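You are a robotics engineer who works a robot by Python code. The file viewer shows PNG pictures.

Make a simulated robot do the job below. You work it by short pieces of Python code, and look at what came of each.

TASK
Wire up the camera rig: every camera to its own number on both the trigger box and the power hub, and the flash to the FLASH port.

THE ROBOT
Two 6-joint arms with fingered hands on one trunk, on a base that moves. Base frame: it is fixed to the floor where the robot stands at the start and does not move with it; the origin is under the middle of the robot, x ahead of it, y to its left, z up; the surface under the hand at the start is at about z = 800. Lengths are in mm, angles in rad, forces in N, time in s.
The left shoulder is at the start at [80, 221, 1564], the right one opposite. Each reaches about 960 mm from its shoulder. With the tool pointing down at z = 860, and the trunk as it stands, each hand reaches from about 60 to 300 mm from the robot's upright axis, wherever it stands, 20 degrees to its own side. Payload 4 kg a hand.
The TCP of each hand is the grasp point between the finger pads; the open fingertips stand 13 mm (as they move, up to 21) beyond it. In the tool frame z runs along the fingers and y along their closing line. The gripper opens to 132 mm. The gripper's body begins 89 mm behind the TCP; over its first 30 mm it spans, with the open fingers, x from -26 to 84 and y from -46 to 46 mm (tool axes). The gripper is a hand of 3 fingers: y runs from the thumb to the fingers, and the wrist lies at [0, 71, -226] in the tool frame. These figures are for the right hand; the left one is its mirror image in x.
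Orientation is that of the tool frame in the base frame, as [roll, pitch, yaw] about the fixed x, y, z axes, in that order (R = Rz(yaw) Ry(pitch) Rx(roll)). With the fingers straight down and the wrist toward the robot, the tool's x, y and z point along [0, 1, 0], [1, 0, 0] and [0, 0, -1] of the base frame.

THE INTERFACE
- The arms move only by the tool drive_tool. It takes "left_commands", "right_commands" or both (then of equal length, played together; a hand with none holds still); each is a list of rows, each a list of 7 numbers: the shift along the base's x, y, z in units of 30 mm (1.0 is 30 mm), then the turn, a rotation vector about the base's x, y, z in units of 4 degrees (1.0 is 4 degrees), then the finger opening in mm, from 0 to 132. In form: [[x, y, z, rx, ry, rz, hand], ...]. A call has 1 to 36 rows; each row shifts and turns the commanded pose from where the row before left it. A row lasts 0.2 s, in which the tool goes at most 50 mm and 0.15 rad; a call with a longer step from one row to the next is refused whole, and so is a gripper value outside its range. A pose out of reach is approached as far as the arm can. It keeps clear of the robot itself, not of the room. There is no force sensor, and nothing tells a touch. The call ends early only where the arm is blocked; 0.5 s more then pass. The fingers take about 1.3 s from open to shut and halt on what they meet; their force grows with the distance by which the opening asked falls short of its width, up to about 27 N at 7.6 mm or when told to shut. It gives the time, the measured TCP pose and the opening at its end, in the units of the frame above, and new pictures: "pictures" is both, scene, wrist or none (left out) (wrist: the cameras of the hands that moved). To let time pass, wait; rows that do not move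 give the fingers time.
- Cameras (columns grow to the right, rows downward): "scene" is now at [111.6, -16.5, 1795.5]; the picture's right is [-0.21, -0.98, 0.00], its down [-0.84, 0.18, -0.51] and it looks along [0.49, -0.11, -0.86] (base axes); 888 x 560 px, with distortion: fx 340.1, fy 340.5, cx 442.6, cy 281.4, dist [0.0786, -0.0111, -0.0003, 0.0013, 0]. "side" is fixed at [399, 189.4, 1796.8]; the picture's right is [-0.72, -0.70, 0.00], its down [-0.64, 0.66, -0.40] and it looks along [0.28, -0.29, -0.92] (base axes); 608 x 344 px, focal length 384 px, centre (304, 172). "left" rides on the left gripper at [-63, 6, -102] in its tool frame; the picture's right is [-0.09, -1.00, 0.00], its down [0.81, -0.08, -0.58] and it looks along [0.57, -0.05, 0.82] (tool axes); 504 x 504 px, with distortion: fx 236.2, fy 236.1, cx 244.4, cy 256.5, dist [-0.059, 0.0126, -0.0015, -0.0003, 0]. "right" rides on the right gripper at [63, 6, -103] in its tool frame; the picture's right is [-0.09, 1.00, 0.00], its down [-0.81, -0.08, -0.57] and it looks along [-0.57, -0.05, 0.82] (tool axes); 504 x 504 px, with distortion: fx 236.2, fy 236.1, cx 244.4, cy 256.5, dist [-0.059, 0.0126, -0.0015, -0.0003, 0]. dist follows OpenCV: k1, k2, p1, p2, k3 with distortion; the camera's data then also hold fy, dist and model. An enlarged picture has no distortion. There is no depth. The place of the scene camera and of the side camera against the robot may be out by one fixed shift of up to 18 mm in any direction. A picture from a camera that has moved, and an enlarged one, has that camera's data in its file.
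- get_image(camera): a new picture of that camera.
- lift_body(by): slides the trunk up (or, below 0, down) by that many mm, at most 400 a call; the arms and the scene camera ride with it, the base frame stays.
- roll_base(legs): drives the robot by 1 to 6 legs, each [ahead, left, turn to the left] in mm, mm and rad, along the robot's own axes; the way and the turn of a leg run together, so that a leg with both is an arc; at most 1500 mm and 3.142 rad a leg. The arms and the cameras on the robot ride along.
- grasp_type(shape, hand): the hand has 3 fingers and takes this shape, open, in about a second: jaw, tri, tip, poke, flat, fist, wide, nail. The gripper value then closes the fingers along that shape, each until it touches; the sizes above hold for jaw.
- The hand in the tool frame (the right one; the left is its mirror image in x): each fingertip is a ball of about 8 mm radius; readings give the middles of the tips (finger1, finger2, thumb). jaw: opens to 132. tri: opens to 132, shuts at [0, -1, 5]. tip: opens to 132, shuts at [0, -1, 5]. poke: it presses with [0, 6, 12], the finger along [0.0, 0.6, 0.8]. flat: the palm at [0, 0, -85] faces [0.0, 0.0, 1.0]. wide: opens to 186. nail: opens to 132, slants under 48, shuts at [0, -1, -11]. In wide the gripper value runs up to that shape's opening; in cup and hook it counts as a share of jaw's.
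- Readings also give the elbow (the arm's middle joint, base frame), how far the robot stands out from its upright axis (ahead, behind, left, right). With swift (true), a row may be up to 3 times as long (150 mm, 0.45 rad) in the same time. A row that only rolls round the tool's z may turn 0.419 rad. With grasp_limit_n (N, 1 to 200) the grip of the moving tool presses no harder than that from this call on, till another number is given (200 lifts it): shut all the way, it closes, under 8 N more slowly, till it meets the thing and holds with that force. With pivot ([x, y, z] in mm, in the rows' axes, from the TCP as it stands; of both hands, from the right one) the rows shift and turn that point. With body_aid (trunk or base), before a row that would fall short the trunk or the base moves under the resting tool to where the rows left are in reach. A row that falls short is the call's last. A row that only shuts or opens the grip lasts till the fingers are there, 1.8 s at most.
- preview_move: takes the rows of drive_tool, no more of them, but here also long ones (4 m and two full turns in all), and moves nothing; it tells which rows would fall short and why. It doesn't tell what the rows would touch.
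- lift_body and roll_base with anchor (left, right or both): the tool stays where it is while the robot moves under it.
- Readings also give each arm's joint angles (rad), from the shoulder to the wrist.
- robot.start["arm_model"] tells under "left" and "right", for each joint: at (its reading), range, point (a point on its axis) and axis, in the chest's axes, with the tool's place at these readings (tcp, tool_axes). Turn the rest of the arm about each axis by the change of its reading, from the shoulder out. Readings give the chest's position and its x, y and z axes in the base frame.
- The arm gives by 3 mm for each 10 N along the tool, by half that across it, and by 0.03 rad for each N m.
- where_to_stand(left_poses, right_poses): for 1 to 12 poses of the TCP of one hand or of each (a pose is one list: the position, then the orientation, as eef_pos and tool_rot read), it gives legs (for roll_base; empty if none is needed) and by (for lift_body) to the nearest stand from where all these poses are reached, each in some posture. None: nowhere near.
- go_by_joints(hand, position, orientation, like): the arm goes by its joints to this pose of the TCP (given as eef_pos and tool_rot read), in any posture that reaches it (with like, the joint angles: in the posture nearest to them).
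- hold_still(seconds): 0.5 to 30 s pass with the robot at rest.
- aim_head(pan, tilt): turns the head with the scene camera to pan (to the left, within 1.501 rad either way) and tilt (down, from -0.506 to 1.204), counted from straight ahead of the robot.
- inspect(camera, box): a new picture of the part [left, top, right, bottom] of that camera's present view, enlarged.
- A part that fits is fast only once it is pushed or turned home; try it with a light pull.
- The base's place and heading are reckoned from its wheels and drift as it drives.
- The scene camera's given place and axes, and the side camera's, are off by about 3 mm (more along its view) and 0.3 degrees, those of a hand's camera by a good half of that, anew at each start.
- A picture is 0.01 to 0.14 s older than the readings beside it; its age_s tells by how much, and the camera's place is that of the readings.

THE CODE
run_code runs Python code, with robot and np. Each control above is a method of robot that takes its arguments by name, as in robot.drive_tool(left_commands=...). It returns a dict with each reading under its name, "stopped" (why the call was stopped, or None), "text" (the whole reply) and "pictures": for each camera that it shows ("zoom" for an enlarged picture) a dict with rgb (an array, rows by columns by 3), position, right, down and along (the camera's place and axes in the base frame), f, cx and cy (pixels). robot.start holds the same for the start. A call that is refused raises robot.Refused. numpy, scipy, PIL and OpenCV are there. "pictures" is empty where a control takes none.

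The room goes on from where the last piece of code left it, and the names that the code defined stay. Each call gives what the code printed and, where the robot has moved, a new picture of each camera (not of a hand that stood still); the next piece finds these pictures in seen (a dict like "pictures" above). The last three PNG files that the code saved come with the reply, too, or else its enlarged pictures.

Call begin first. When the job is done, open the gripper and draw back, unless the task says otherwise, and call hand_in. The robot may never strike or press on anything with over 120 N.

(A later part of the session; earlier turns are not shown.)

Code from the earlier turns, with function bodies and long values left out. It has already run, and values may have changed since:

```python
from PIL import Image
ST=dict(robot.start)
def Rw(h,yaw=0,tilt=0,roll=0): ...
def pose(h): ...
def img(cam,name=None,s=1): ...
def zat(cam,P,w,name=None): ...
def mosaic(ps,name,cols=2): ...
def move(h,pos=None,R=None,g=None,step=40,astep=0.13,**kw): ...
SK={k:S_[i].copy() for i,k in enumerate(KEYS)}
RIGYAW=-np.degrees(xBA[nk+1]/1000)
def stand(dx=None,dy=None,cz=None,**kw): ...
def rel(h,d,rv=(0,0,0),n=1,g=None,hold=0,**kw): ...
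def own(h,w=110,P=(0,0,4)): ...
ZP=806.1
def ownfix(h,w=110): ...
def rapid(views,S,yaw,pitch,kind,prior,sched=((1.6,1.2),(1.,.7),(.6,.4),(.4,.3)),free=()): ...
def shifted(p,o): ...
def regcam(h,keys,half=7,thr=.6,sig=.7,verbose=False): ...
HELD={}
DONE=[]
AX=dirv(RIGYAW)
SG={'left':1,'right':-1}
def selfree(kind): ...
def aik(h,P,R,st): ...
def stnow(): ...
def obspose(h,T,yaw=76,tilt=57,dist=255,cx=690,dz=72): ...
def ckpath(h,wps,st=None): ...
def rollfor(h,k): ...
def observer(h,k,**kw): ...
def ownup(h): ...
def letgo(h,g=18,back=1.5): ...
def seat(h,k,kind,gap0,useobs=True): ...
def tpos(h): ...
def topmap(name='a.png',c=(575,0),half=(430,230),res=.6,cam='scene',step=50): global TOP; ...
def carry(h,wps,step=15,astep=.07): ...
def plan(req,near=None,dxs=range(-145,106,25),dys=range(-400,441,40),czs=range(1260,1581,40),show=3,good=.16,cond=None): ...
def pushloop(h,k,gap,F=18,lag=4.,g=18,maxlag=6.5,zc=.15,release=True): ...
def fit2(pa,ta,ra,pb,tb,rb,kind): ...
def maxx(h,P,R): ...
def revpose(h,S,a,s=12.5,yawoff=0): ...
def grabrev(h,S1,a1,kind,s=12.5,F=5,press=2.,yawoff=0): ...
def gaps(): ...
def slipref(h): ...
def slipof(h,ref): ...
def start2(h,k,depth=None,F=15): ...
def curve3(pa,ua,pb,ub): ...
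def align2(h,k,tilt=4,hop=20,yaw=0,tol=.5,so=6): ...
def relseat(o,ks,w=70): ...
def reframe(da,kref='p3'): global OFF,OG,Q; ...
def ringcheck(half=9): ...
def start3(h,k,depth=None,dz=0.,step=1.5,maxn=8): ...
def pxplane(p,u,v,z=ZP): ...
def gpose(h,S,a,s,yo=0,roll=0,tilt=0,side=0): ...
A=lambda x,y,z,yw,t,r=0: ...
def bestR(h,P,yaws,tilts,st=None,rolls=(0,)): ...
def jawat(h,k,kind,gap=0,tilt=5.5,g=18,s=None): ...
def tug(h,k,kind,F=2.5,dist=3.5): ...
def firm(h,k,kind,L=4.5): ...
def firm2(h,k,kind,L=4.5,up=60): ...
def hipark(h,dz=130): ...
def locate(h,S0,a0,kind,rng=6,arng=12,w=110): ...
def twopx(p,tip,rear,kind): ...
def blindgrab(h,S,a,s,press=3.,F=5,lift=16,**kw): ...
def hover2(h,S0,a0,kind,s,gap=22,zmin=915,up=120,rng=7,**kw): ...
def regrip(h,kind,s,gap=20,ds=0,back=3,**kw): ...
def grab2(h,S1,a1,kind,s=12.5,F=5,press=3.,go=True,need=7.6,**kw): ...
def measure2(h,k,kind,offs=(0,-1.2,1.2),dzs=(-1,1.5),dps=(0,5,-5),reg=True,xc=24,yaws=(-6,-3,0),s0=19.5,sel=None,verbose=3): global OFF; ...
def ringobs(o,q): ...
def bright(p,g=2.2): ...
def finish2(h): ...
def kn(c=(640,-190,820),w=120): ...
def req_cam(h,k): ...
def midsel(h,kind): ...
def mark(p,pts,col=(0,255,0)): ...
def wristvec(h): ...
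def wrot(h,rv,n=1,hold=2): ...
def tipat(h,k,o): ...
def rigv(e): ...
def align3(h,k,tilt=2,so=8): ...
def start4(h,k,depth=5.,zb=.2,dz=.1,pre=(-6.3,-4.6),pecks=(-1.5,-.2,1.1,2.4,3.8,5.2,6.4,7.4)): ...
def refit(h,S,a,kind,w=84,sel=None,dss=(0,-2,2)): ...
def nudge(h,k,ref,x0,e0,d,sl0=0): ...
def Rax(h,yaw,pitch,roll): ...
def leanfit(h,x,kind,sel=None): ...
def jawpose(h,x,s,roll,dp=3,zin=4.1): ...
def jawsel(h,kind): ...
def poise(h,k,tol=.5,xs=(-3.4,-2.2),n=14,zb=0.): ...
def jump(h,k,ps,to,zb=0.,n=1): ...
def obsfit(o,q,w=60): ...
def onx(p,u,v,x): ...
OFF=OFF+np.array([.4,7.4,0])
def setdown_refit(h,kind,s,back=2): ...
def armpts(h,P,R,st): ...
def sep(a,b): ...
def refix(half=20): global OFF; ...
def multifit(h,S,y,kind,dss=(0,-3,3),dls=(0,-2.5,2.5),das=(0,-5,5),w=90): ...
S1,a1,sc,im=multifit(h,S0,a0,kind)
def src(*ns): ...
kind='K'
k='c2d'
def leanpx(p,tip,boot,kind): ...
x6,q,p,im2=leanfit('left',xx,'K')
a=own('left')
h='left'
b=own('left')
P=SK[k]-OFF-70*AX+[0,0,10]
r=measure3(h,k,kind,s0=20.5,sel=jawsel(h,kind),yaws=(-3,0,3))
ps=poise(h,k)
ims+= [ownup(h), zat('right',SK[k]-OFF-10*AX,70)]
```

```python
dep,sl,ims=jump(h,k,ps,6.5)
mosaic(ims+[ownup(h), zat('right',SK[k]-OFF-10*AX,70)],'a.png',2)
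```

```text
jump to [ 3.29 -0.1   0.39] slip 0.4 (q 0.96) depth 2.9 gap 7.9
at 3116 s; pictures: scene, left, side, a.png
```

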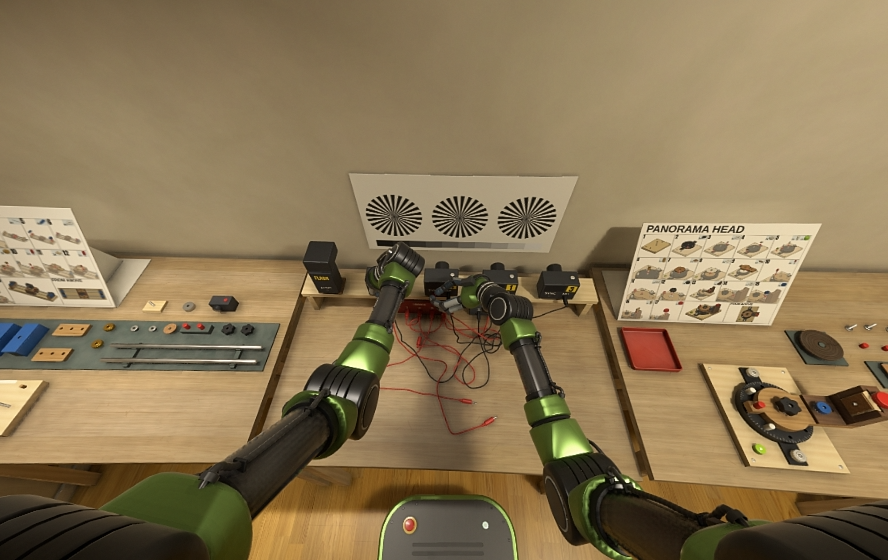

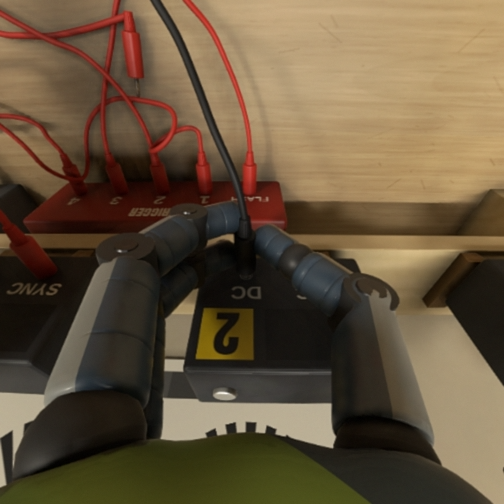

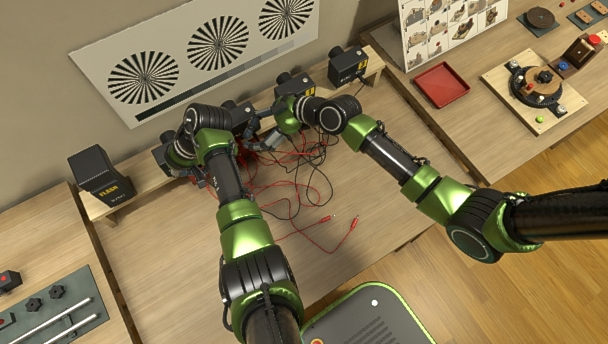

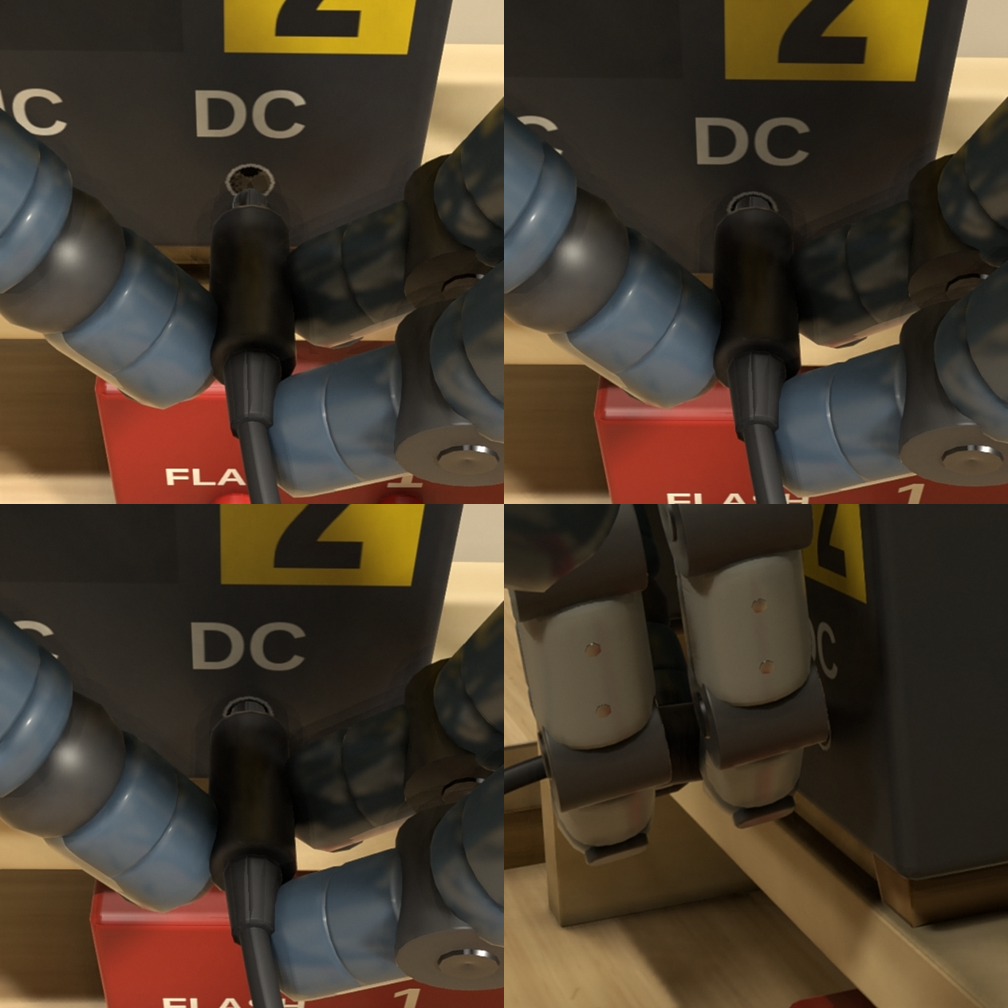

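```python
rel(h,-2.0*AX,hold=2); ref=slipref(h)
ims=pushloop(h,k,6.4,release=False)
e=tipat(h,k,ps['o']); sl,q,p=slipof(h,ref); print(e,sl,q,ST['left_finger_gap'])
mosaic(ims+[ownup(h), zat('right',SK[k]-OFF-10*AX,70)],'a.png',2)
```

```text
push 6.0:[2.2, 1.3, -0.8] 8.8:[6.9, 1.3, -1.5] 11.6:[7.5, 0.3, -1.0] gap was 6.4 7.9
[11.09  1.37 -1.03] 0.3523170516148918 0.8197256922721863 7.9
at 3132 s; pictures: scene, left, side, a.png
```

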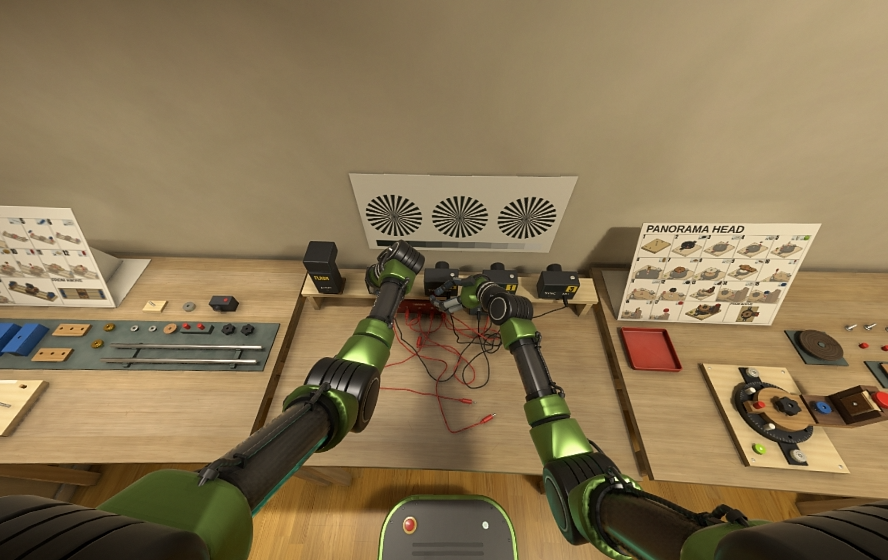

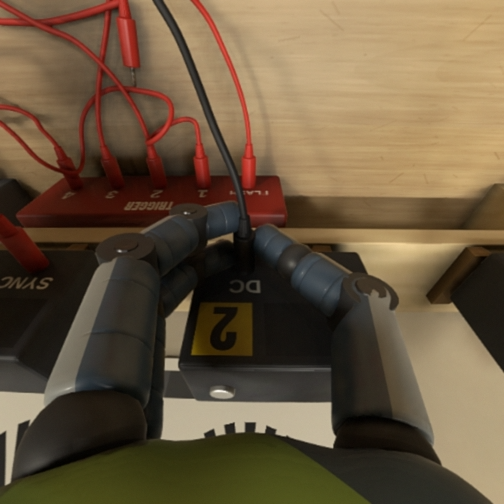

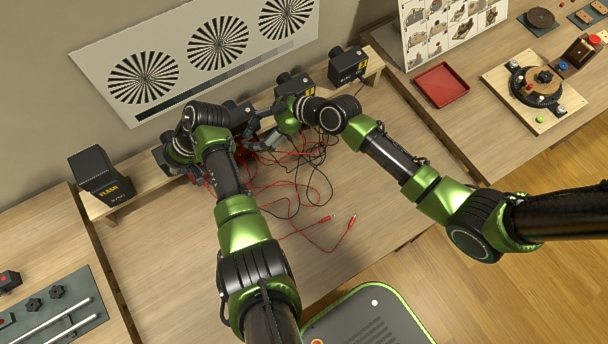

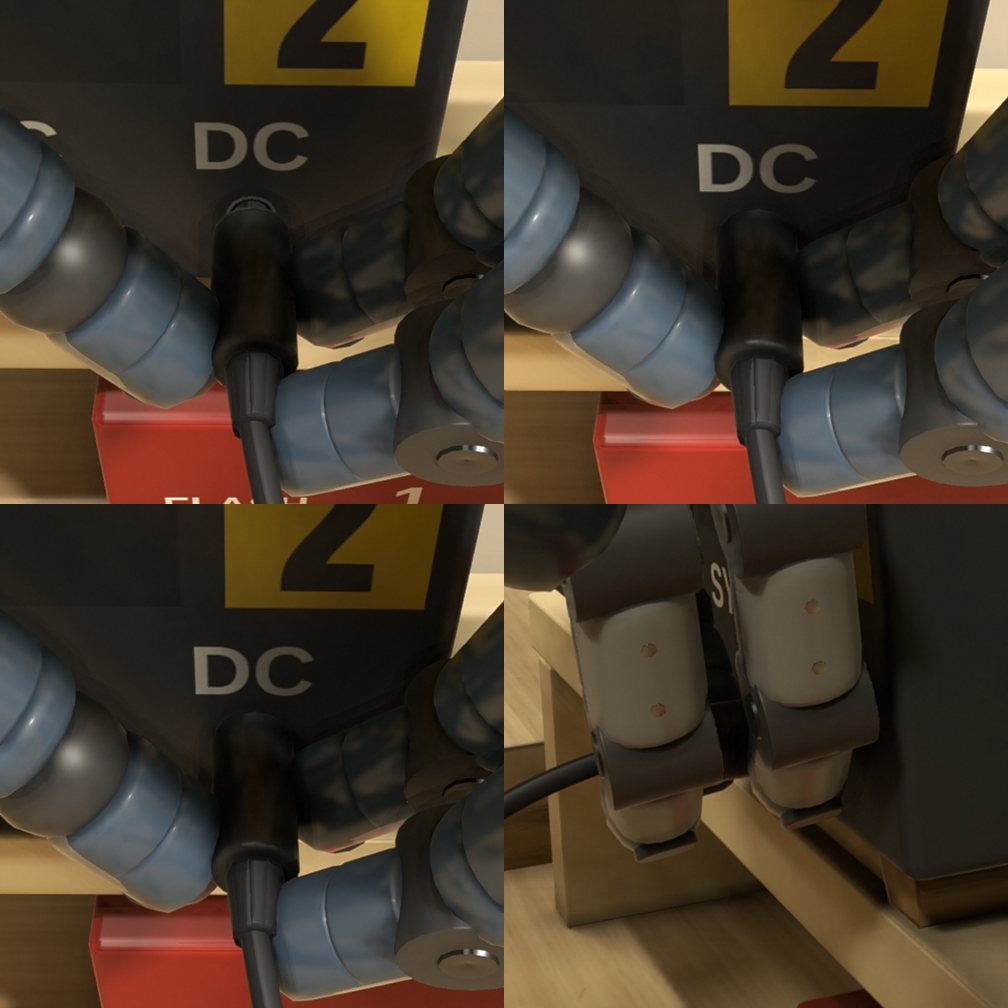

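```python
rel(h,[0,0,0],g=0,grasp_limit_n=2.5,hold=3); x1=tpos(h); rel(h,-3.5*AX,n=3,hold=3); c=ownup(h); print('pull moved',tpos(h)-x1,ST['left_finger_gap']); letgo(h,back=0)
gap,xs,ims=seat(h,k,kind,0); im=obsfit('right',k)
mosaic([c]+list(ims)+[im],'a.png',2)
```

```text
pull moved [-1.14 -0.86  0.57] 7.9
seat c2d gap 1.3 lat 0.4 z 0.2 angles [-0.83  0.28] q 0.95 [] []
c2d obs [-1.25  0.03  0.46] [-0.79  0.49] 0.82
at 3139 s; pictures: scene, left, side, a.png
```

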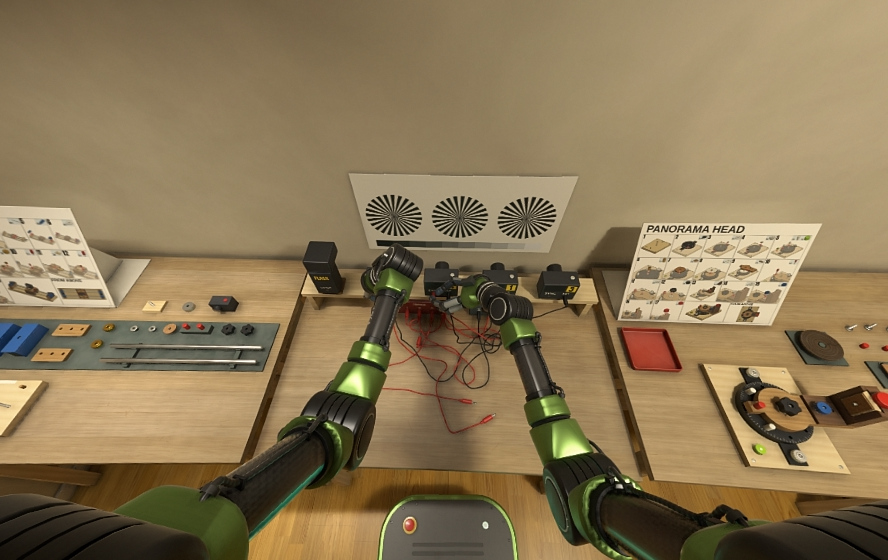

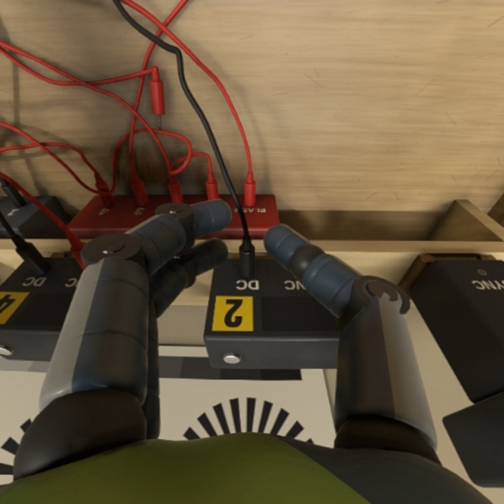

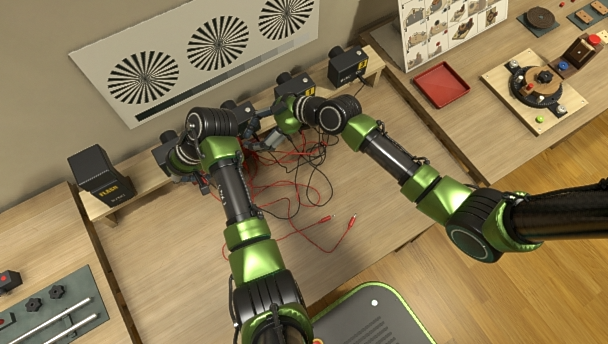

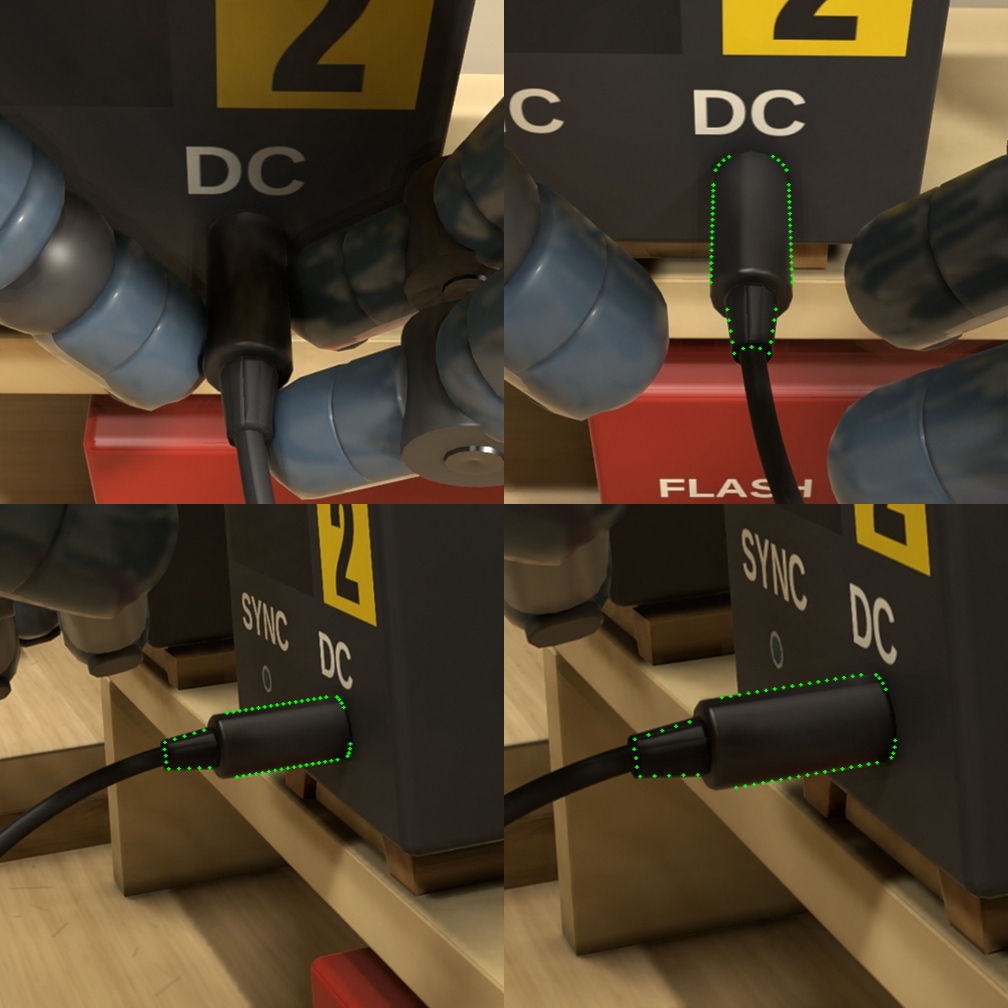

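```python
def obsrel(o,q,rings,w=60):
    kd='K' if q[0]=='p' or q[-1]=='d' else 'R'
    oo,ks=regcam(o,rings,thr=.4)
    p=shifted(zat(o,SK[q]-OFF-16*AX,w),oo); x,qq,im=rapid([(p,selfree(kd))],SK[q]-AX,RIGYAW,0,kd,[4,.05,2,.1,4],sched=((2.4,1.8),(1.6,1.2),(1.,.7),(.5,.35))); print(q,'obs',oo,ks,x[:3]-SK[q],x[3:],round(qq,2)); return im[0]
im=obsrel('right','c2d',['c2s'])
DONE.append(k); finish2(h); topmap('a.png'); print(DONE)
```

```text
c2d obs [ 0.3  -3.54  0.  ] [] [-1.2   0.03  0.47] [-0.79  0.52] 0.85
['t1', 't2', 't3', 't4', 'p2', 'tF', 'p4', 'p3', 'p1', 'c3d', 'c1s', 'c4s', 'c4d', 'c1d', 'c2d']
at 3147 s; pictures: scene, right, left, side, a.png
```

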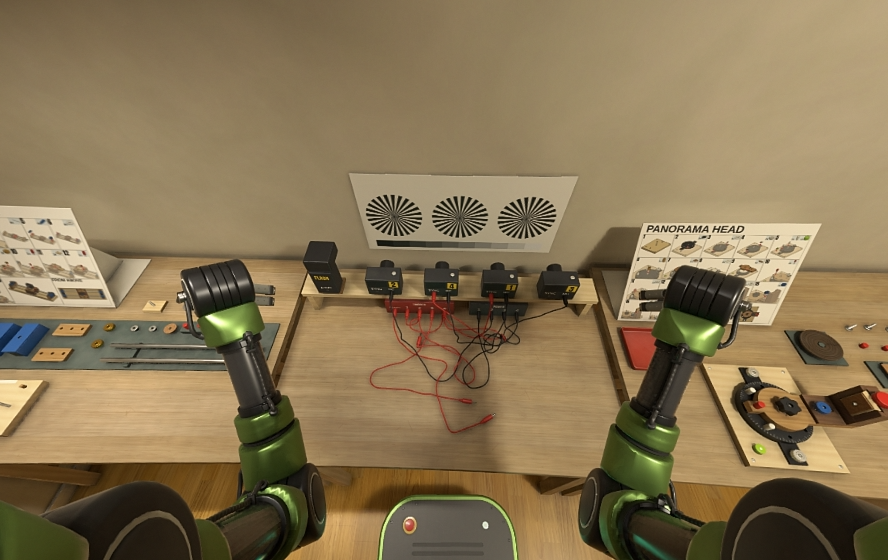

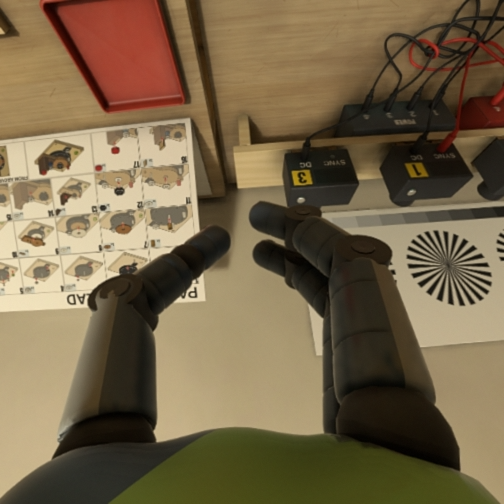

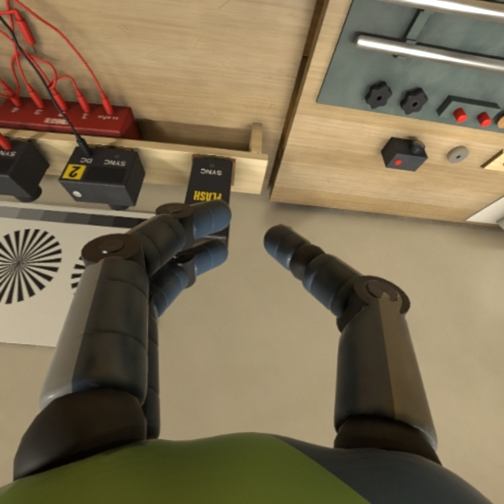

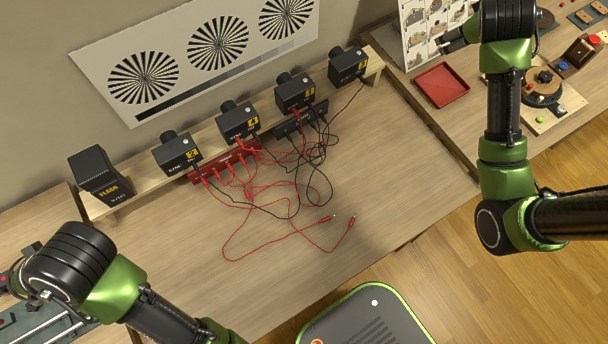

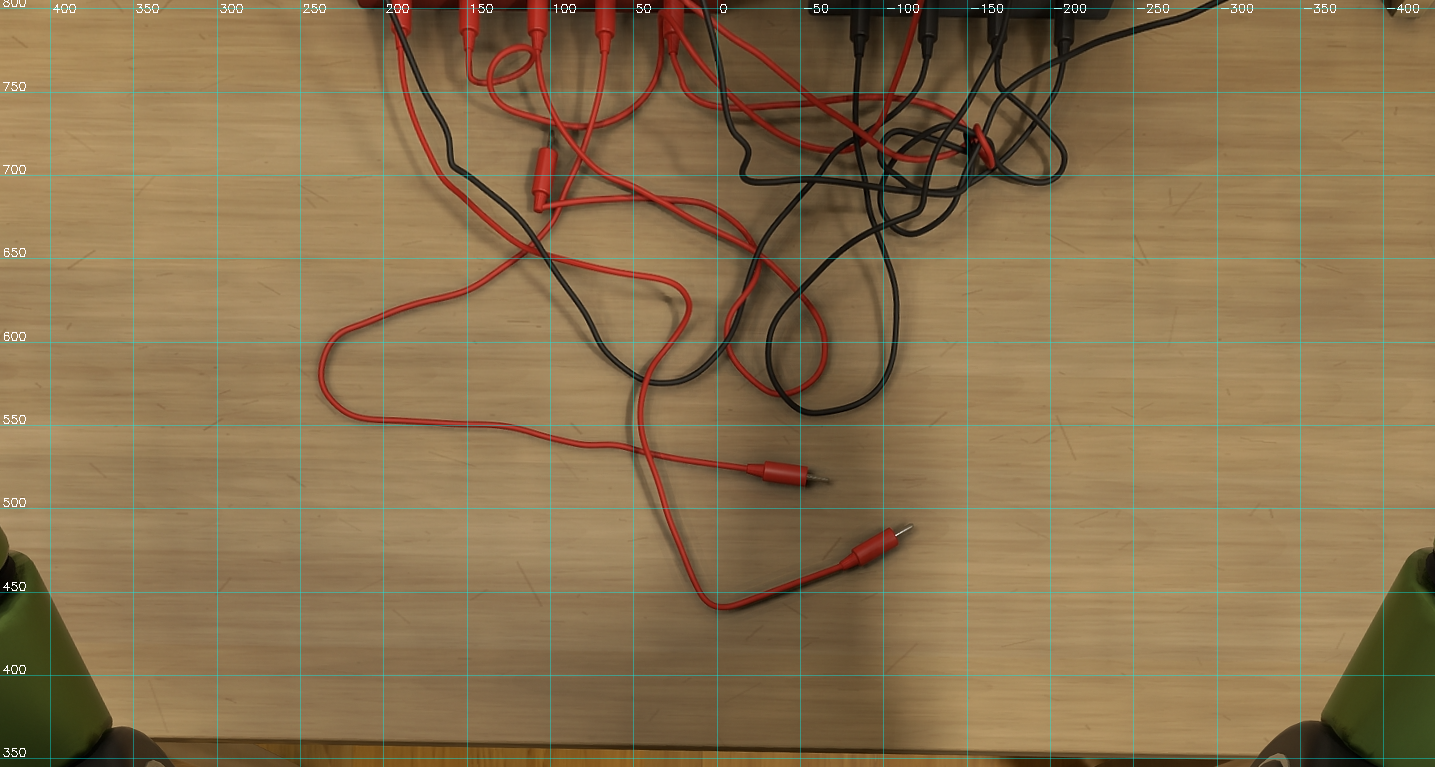

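```python
topmap('a.png',c=(670,70),half=(170,130),res=.25,step=25)
p=zat('side',np.array([670,60,810.]),130); Image.fromarray(p['rgb']).resize((1216,688)).save('b.png')
```

```text
at 3147 s; pictures: a.png, b.png
```

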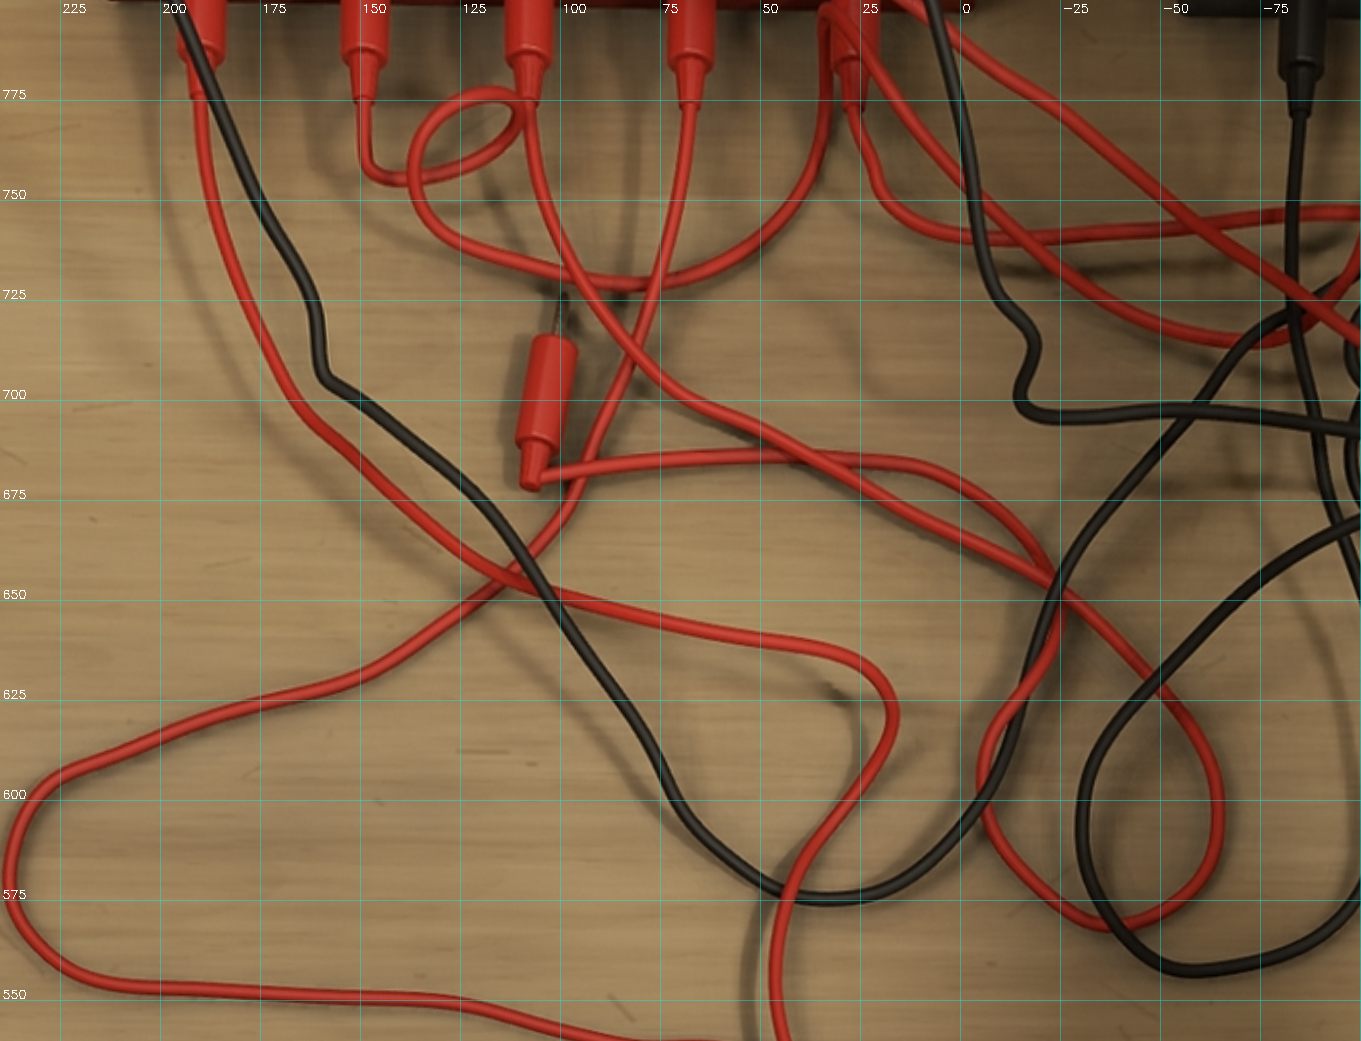

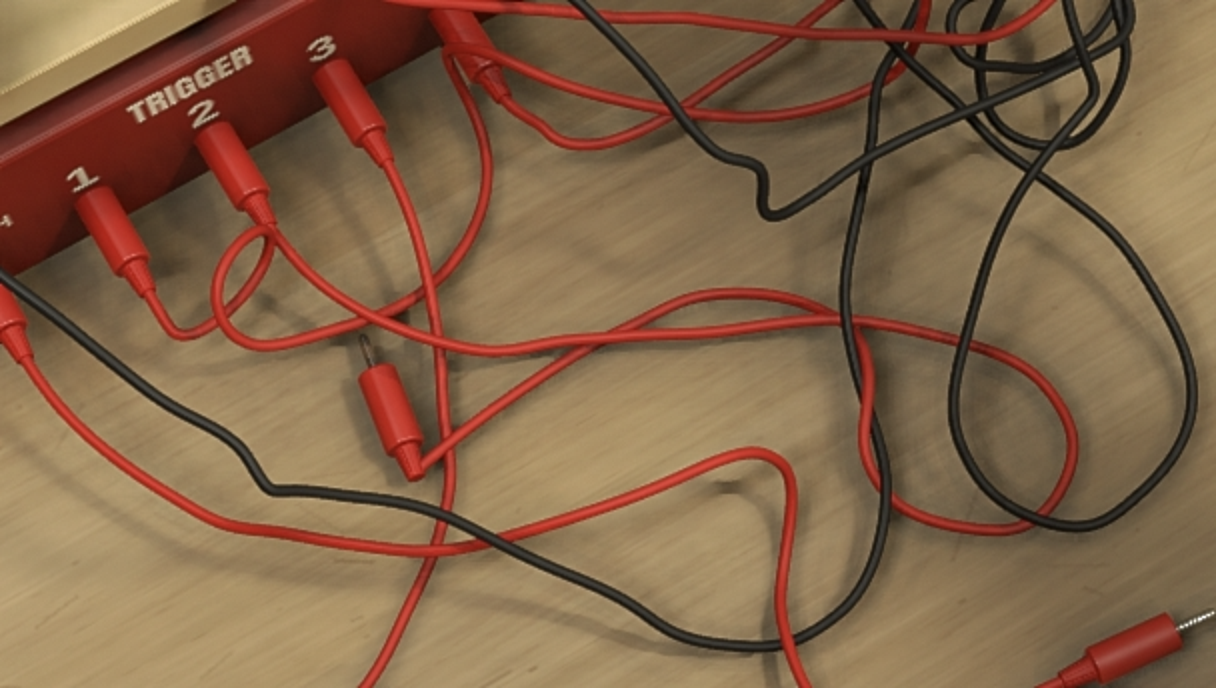

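```python
k='c3s'; kind='R'; S0=np.array([518.8,-54.8,ZP]); a0=-98.5
for h in ('right','left'):
    print(h,rollfor(h,k))
    P,R=gpose(h,S0,a0,14,tilt=2)
    req=[(h,P,R),(h,P+[0,0,38],R),(h,*A(560,-230,812,-80,2)),(h,*A(640,-350,815,-60,2))]
    plan(req+req_cam(h,k)); plan(req); plan(req_cam(h,k))
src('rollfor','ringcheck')
```

```text
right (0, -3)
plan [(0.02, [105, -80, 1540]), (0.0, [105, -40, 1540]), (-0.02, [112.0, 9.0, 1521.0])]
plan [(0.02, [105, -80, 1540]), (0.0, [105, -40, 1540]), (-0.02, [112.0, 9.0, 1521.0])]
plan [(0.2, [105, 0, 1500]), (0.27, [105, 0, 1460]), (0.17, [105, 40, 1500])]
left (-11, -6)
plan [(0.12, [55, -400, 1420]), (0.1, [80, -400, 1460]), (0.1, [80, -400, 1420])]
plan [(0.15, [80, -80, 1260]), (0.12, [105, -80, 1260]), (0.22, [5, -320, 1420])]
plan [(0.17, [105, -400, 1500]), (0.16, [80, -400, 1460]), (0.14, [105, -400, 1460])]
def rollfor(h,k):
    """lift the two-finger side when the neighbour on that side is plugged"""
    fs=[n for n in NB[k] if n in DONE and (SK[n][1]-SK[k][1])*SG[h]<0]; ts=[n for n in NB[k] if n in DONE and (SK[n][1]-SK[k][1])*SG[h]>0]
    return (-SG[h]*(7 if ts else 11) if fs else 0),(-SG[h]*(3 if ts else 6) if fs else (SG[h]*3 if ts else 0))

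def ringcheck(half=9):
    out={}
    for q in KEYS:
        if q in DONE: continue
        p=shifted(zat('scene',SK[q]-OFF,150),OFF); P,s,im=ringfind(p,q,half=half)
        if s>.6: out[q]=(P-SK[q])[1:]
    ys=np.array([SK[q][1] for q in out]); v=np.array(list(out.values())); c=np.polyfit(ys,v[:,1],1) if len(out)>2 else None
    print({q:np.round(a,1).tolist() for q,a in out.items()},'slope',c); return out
at 3147 s; pictures: none, as the robot has not moved
```

```python
h='right'
for st in [stnow(),(112,9,1470),(112,9,1420),(112,9,1560),(112,-60,1520),(60,9,1480)]:
    P,R=gpose(h,S0,a0,14,tilt=2); P2,R2=gpose(h,S0,a0,14,tilt=2,roll=4)
    req=[(P,R),(P2,R2),(P+[0,0,38],R),A(560,-230,812,-80,2),A(640,-350,815,-60,2),A(620,-340,815,-30,2)]
    print(np.round(st),[round(float(aik(h,a,b,np.array(st,float))[0]),2) for a,b in req],aik(h,P,R,np.array(st,float))[1])
print(robot.start['arm_model']['right'])
```

```text
[ 112.    9. 1521.] [0.1, 0.14, -0.02, 0.0, 0.13, 0.34] [-0.39  0.24  0.    1.02  0.34 -1.9   0.55]
[ 112    9 1470] [-0.06, -0.02, -0.17, -0.16, 0.1, 0.29] [-0.39  0.18  0.    1.25  0.37 -2.07  0.62]
[ 112    9 1420] [-0.2, -0.17, -0.31, -0.31, -0.04, 0.17] [-0.39  0.16  0.    1.43  0.4  -2.21  0.69]
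[ 112    9 1560] [0.19, 0.26, 0.11, 0.15, -0.24, 0.19] [-0.39  0.32  0.    0.77  0.33 -1.74  0.5 ]
[ 112  -60 1520] [0.2, 0.22, 0.06, -0.01, 0.18, 0.34] [-0.53  0.35  0.    0.86  0.41 -1.81  0.66]
[  60    9 1480] [0.02, 0.05, -0.11, -0.07, 0.01, 0.29] [-0.35  0.35  0.    0.99  0.33 -1.99  0.54]
{'at': [0.12182, 0.80215, 0.0, 0.53285, -0.08674, -2.02563, -0.13195], 'range': [[-1.8675, 1.8675], [-1.15192, 2.16421], [0.0, 0.0], [0.03491, 2.56563], [-2.86234, 2.86234], [-2.00713, 2.00713], [-3.00197, 3.00197]], 'point': [[73.7, -220.5, 104.1], [74.1, -220.5, 0.5], [154.7, -230.3, -77.4], [368.8, -256.5, -231.8], [465.8, -268.4, -293.9], [690.5, -295.9, -347.4], [645.8, -295.9, -401.3]], 'axis': [[0.0037, -0.0002, -1.0], [-0.1216, -0.9926, -0.0002], [0.0, 0.0, 0.0], [-0.1216, -0.9926, -0.0002], [0.966, -0.1183, -0.23], [-0.1013, -0.9913, 0.0841], [-0.6381, -0.0001, -0.7699]], 'slides': [False, False, False, False, False, False, False], 'tcp': [621.1, -295.9, -573.4], 'tool_axes': [[0.0, 1.0, -0.0001], [1.0, 0.0, 0.0061], [0.0061, -0.0001, -1.0]]}
at 3147 s; pictures: none, as the robot has not moved
```

```python
stand(cz=1550)
S1,a1,im=hover2(h,S0,a0,kind,14,gap=22,tilt=2,roll=3,up=90,zmin=900)
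S1,a1,sc,im2=multifit(h,S1,a1,kind); mosaic([im,im2,img(h)],'a.png',3)
```

```text
base [112.36   9.26   0.03] chest [ 110.93   10.04 1550.1 ]
path -0.07 [-0.4   0.25  0.    0.92  0.31 -1.77  0.53]
Traceback (most recent call last):
  File "code426", line 2, in <module>
    S1,a1,im=hover2(h,S0,a0,kind,14,gap=22,tilt=2,roll=3,up=90,zmin=900)
             ~~~~~~^^^^^^^^^^^^^^^^^^^^^^^^^^^^^^^^^^^^^^^^^^^^^^^^^^^^^
  File "code248", line 3, in hover2
    if m<0.0: raise Exception('path not in reach')
              ^^^^^^^^^^^^^^^^^^^^^^^^^^^^^^^^^^^^
Exception: path not in reach
at 3148 s; pictures: scene, right, left, side
```

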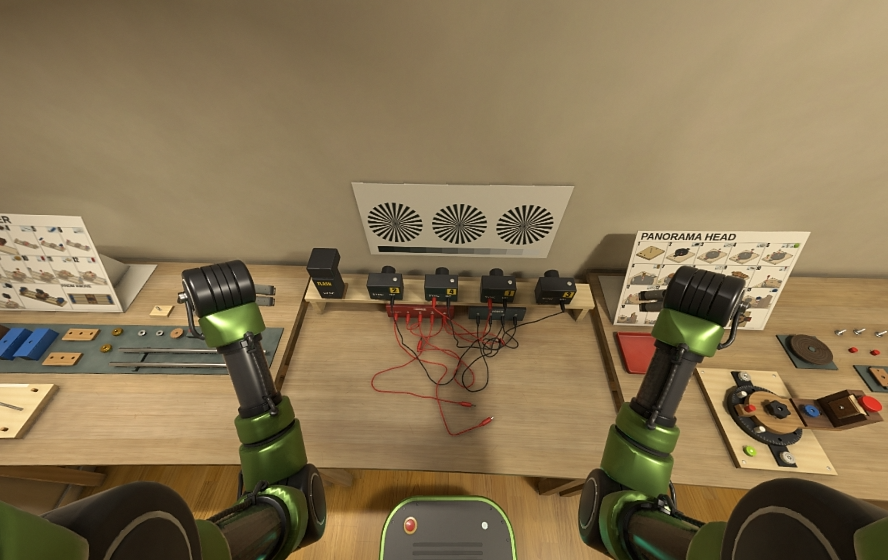

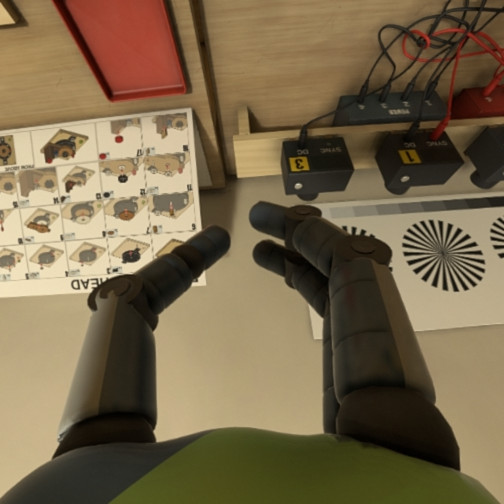

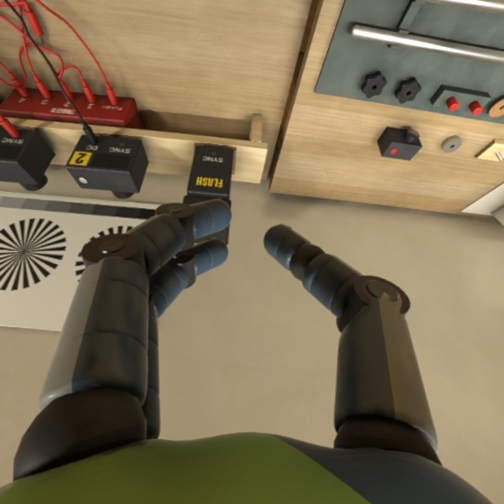

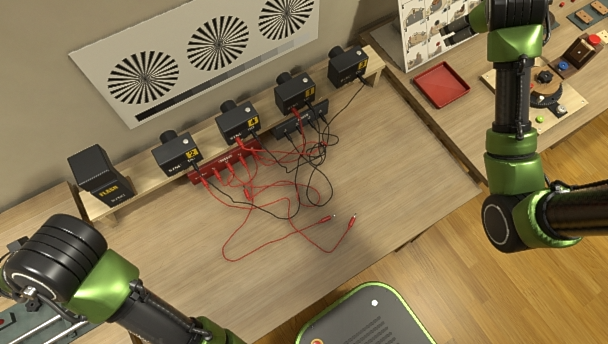

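```python
S1,a1,im=hover2(h,S0,a0,kind,14,gap=22,tilt=2,roll=3,up=52,zmin=845)
S1,a1,sc,im2=multifit(h,S1,a1,kind); mosaic([im,im2,img(h)],'a.png',3)
```

```text
path 0.05 [-0.4   0.25  0.    0.92  0.31 -1.77  0.53]
found [516.45 -48.41 806.1 ] -98.0 1.0 edges [0.99]
fit [516.45 -48.44 806.1  -97.89  -0.  ] 1.29
at 3158 s; pictures: scene, right, side, a.png
```

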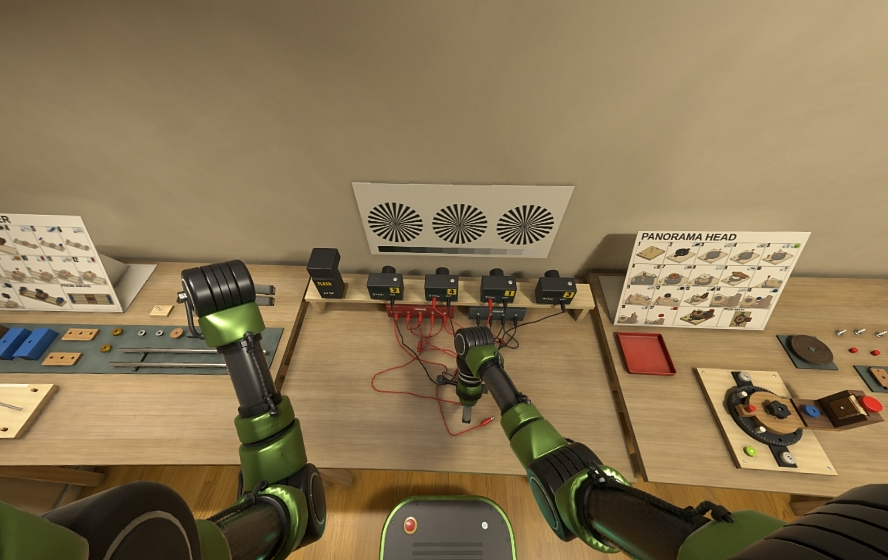

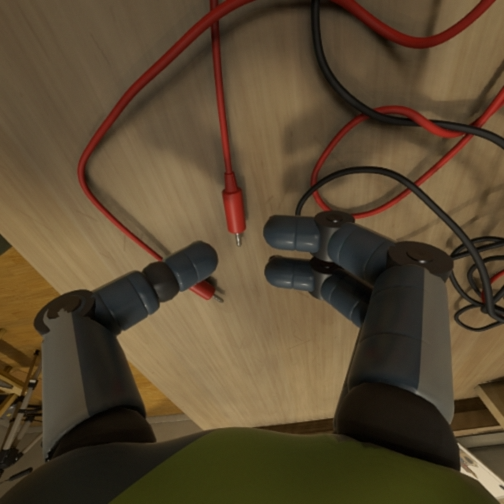

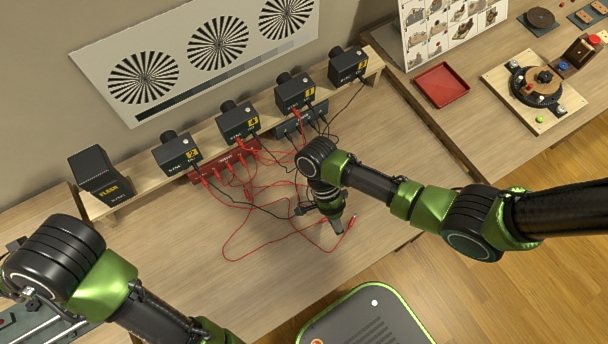

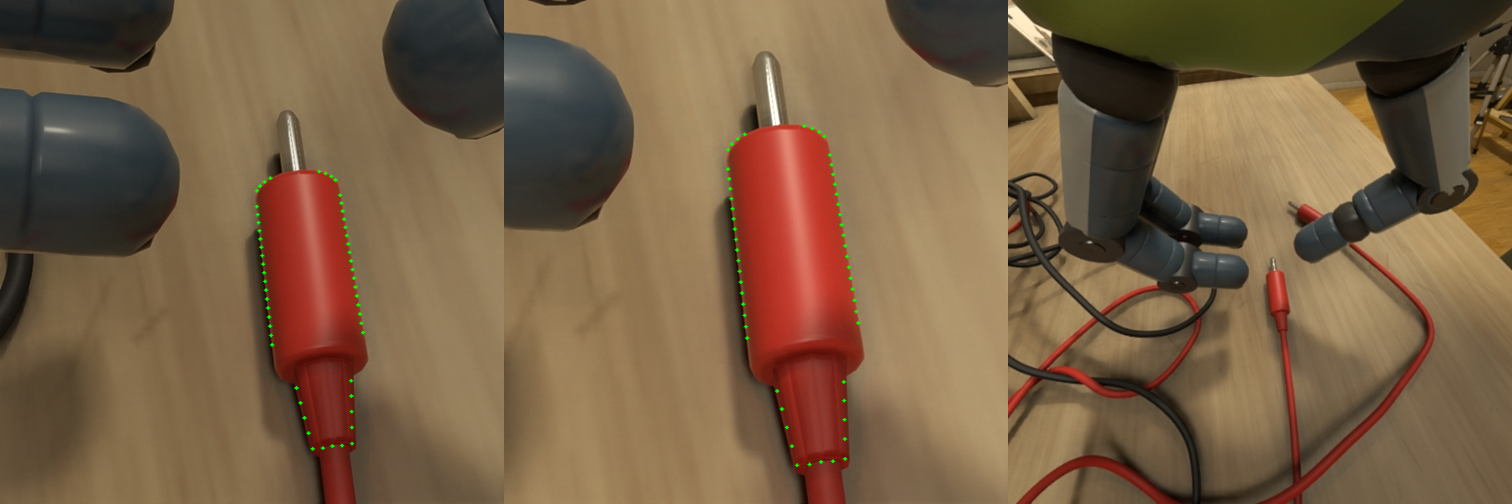

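```python
rel(h,[0,0,0],g=20)
ims=grab2(h,S1,a1,kind,s=14,tilt=2,roll=2,press=3.3,F=6); mosaic(ims+[img(h)],'a.png',2)
```

```text
grab [517.07 -48.22 806.1 ] -98.0 1.0 1.0 [ -2.01   0.12 -13.91]
grab [517.44 -47.82 806.1 ] -98.0 1.0 0.99 [-0.22 -0.12 -7.69]
down [517.66 -34.63 797.7 ]
shut [518.92 -34.31 795.9 ] 10.4
gap 8.7
at 3166 s; pictures: scene, right, side, a.png
```

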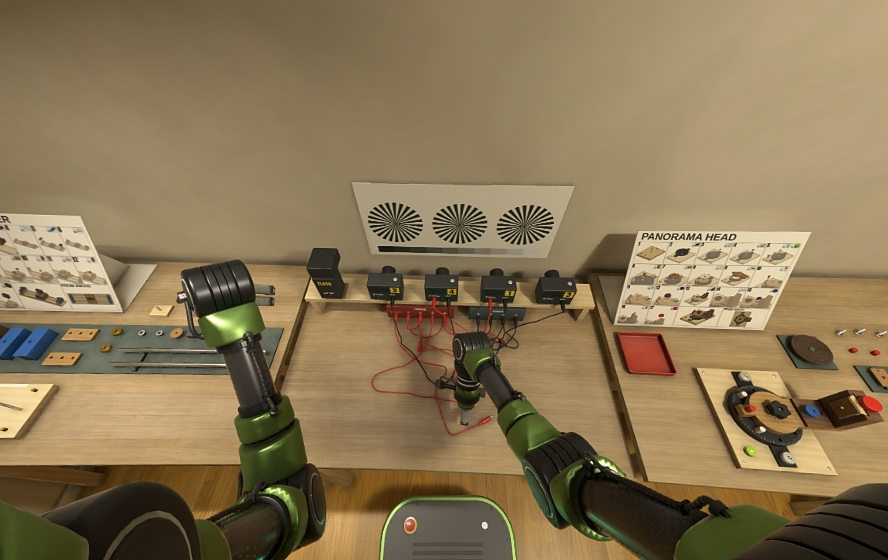

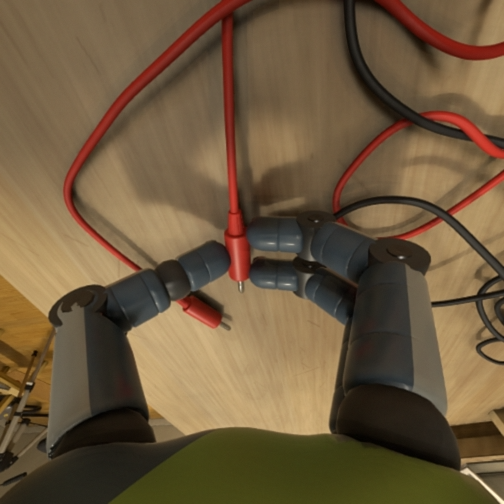

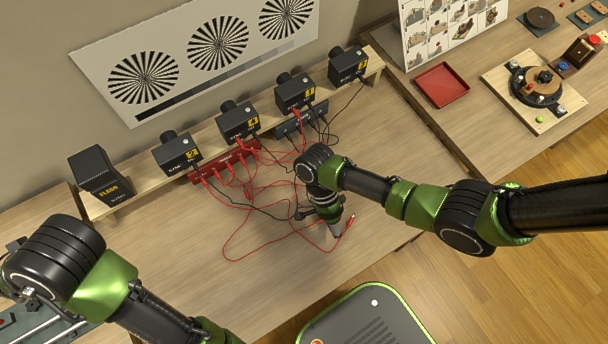

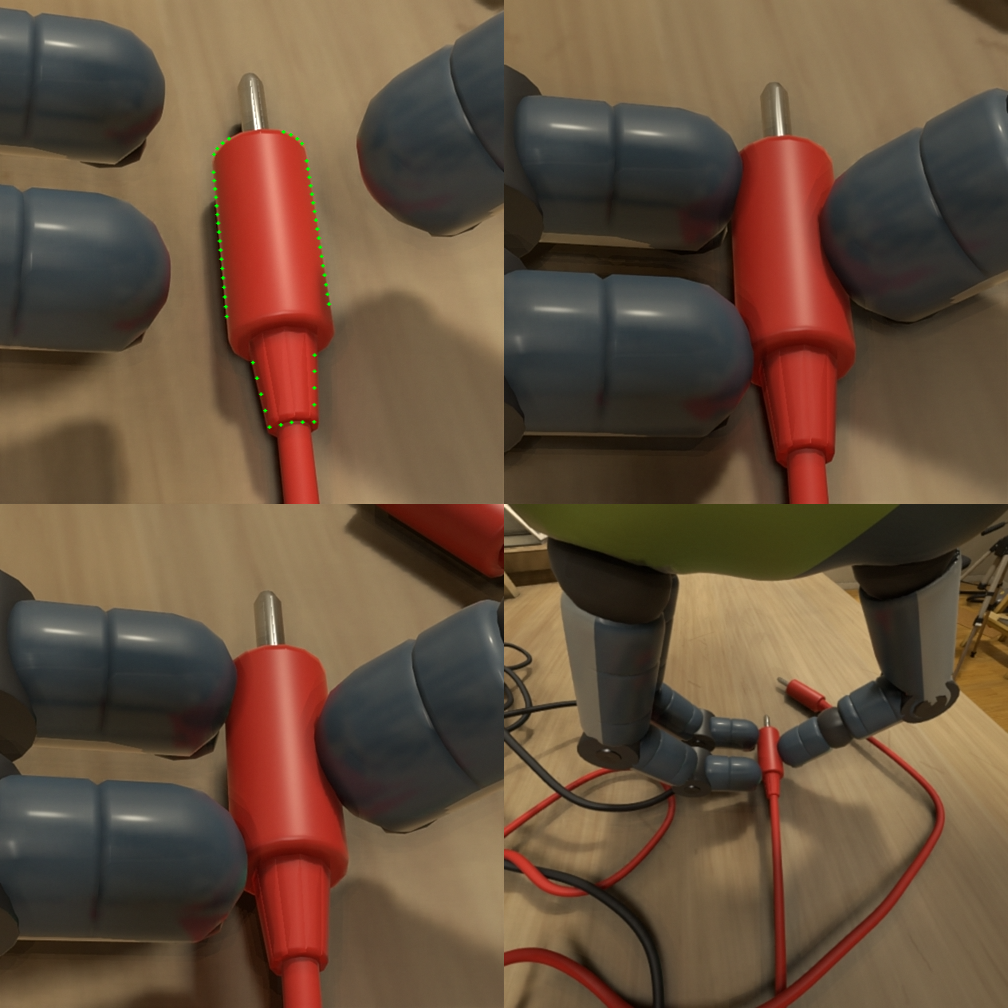

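```python
w=[A(520,-110,819,-95,2,5),A(535,-190,819,-85,4,8)]; print(ckpath(h,w))
carry(h,w,step=10); topmap('a.png'); mosaic([ownfix(h),img(h)],'b.png')
```

```text
(0.11, array([-0.11,  0.06,  0.  ,  1.26, -0.05, -1.88,  0.05]))
carried to [ 534.35 -190.56  819.9 ] 8.5
at 3171 s; pictures: scene, right, side, a.png, b.png
```

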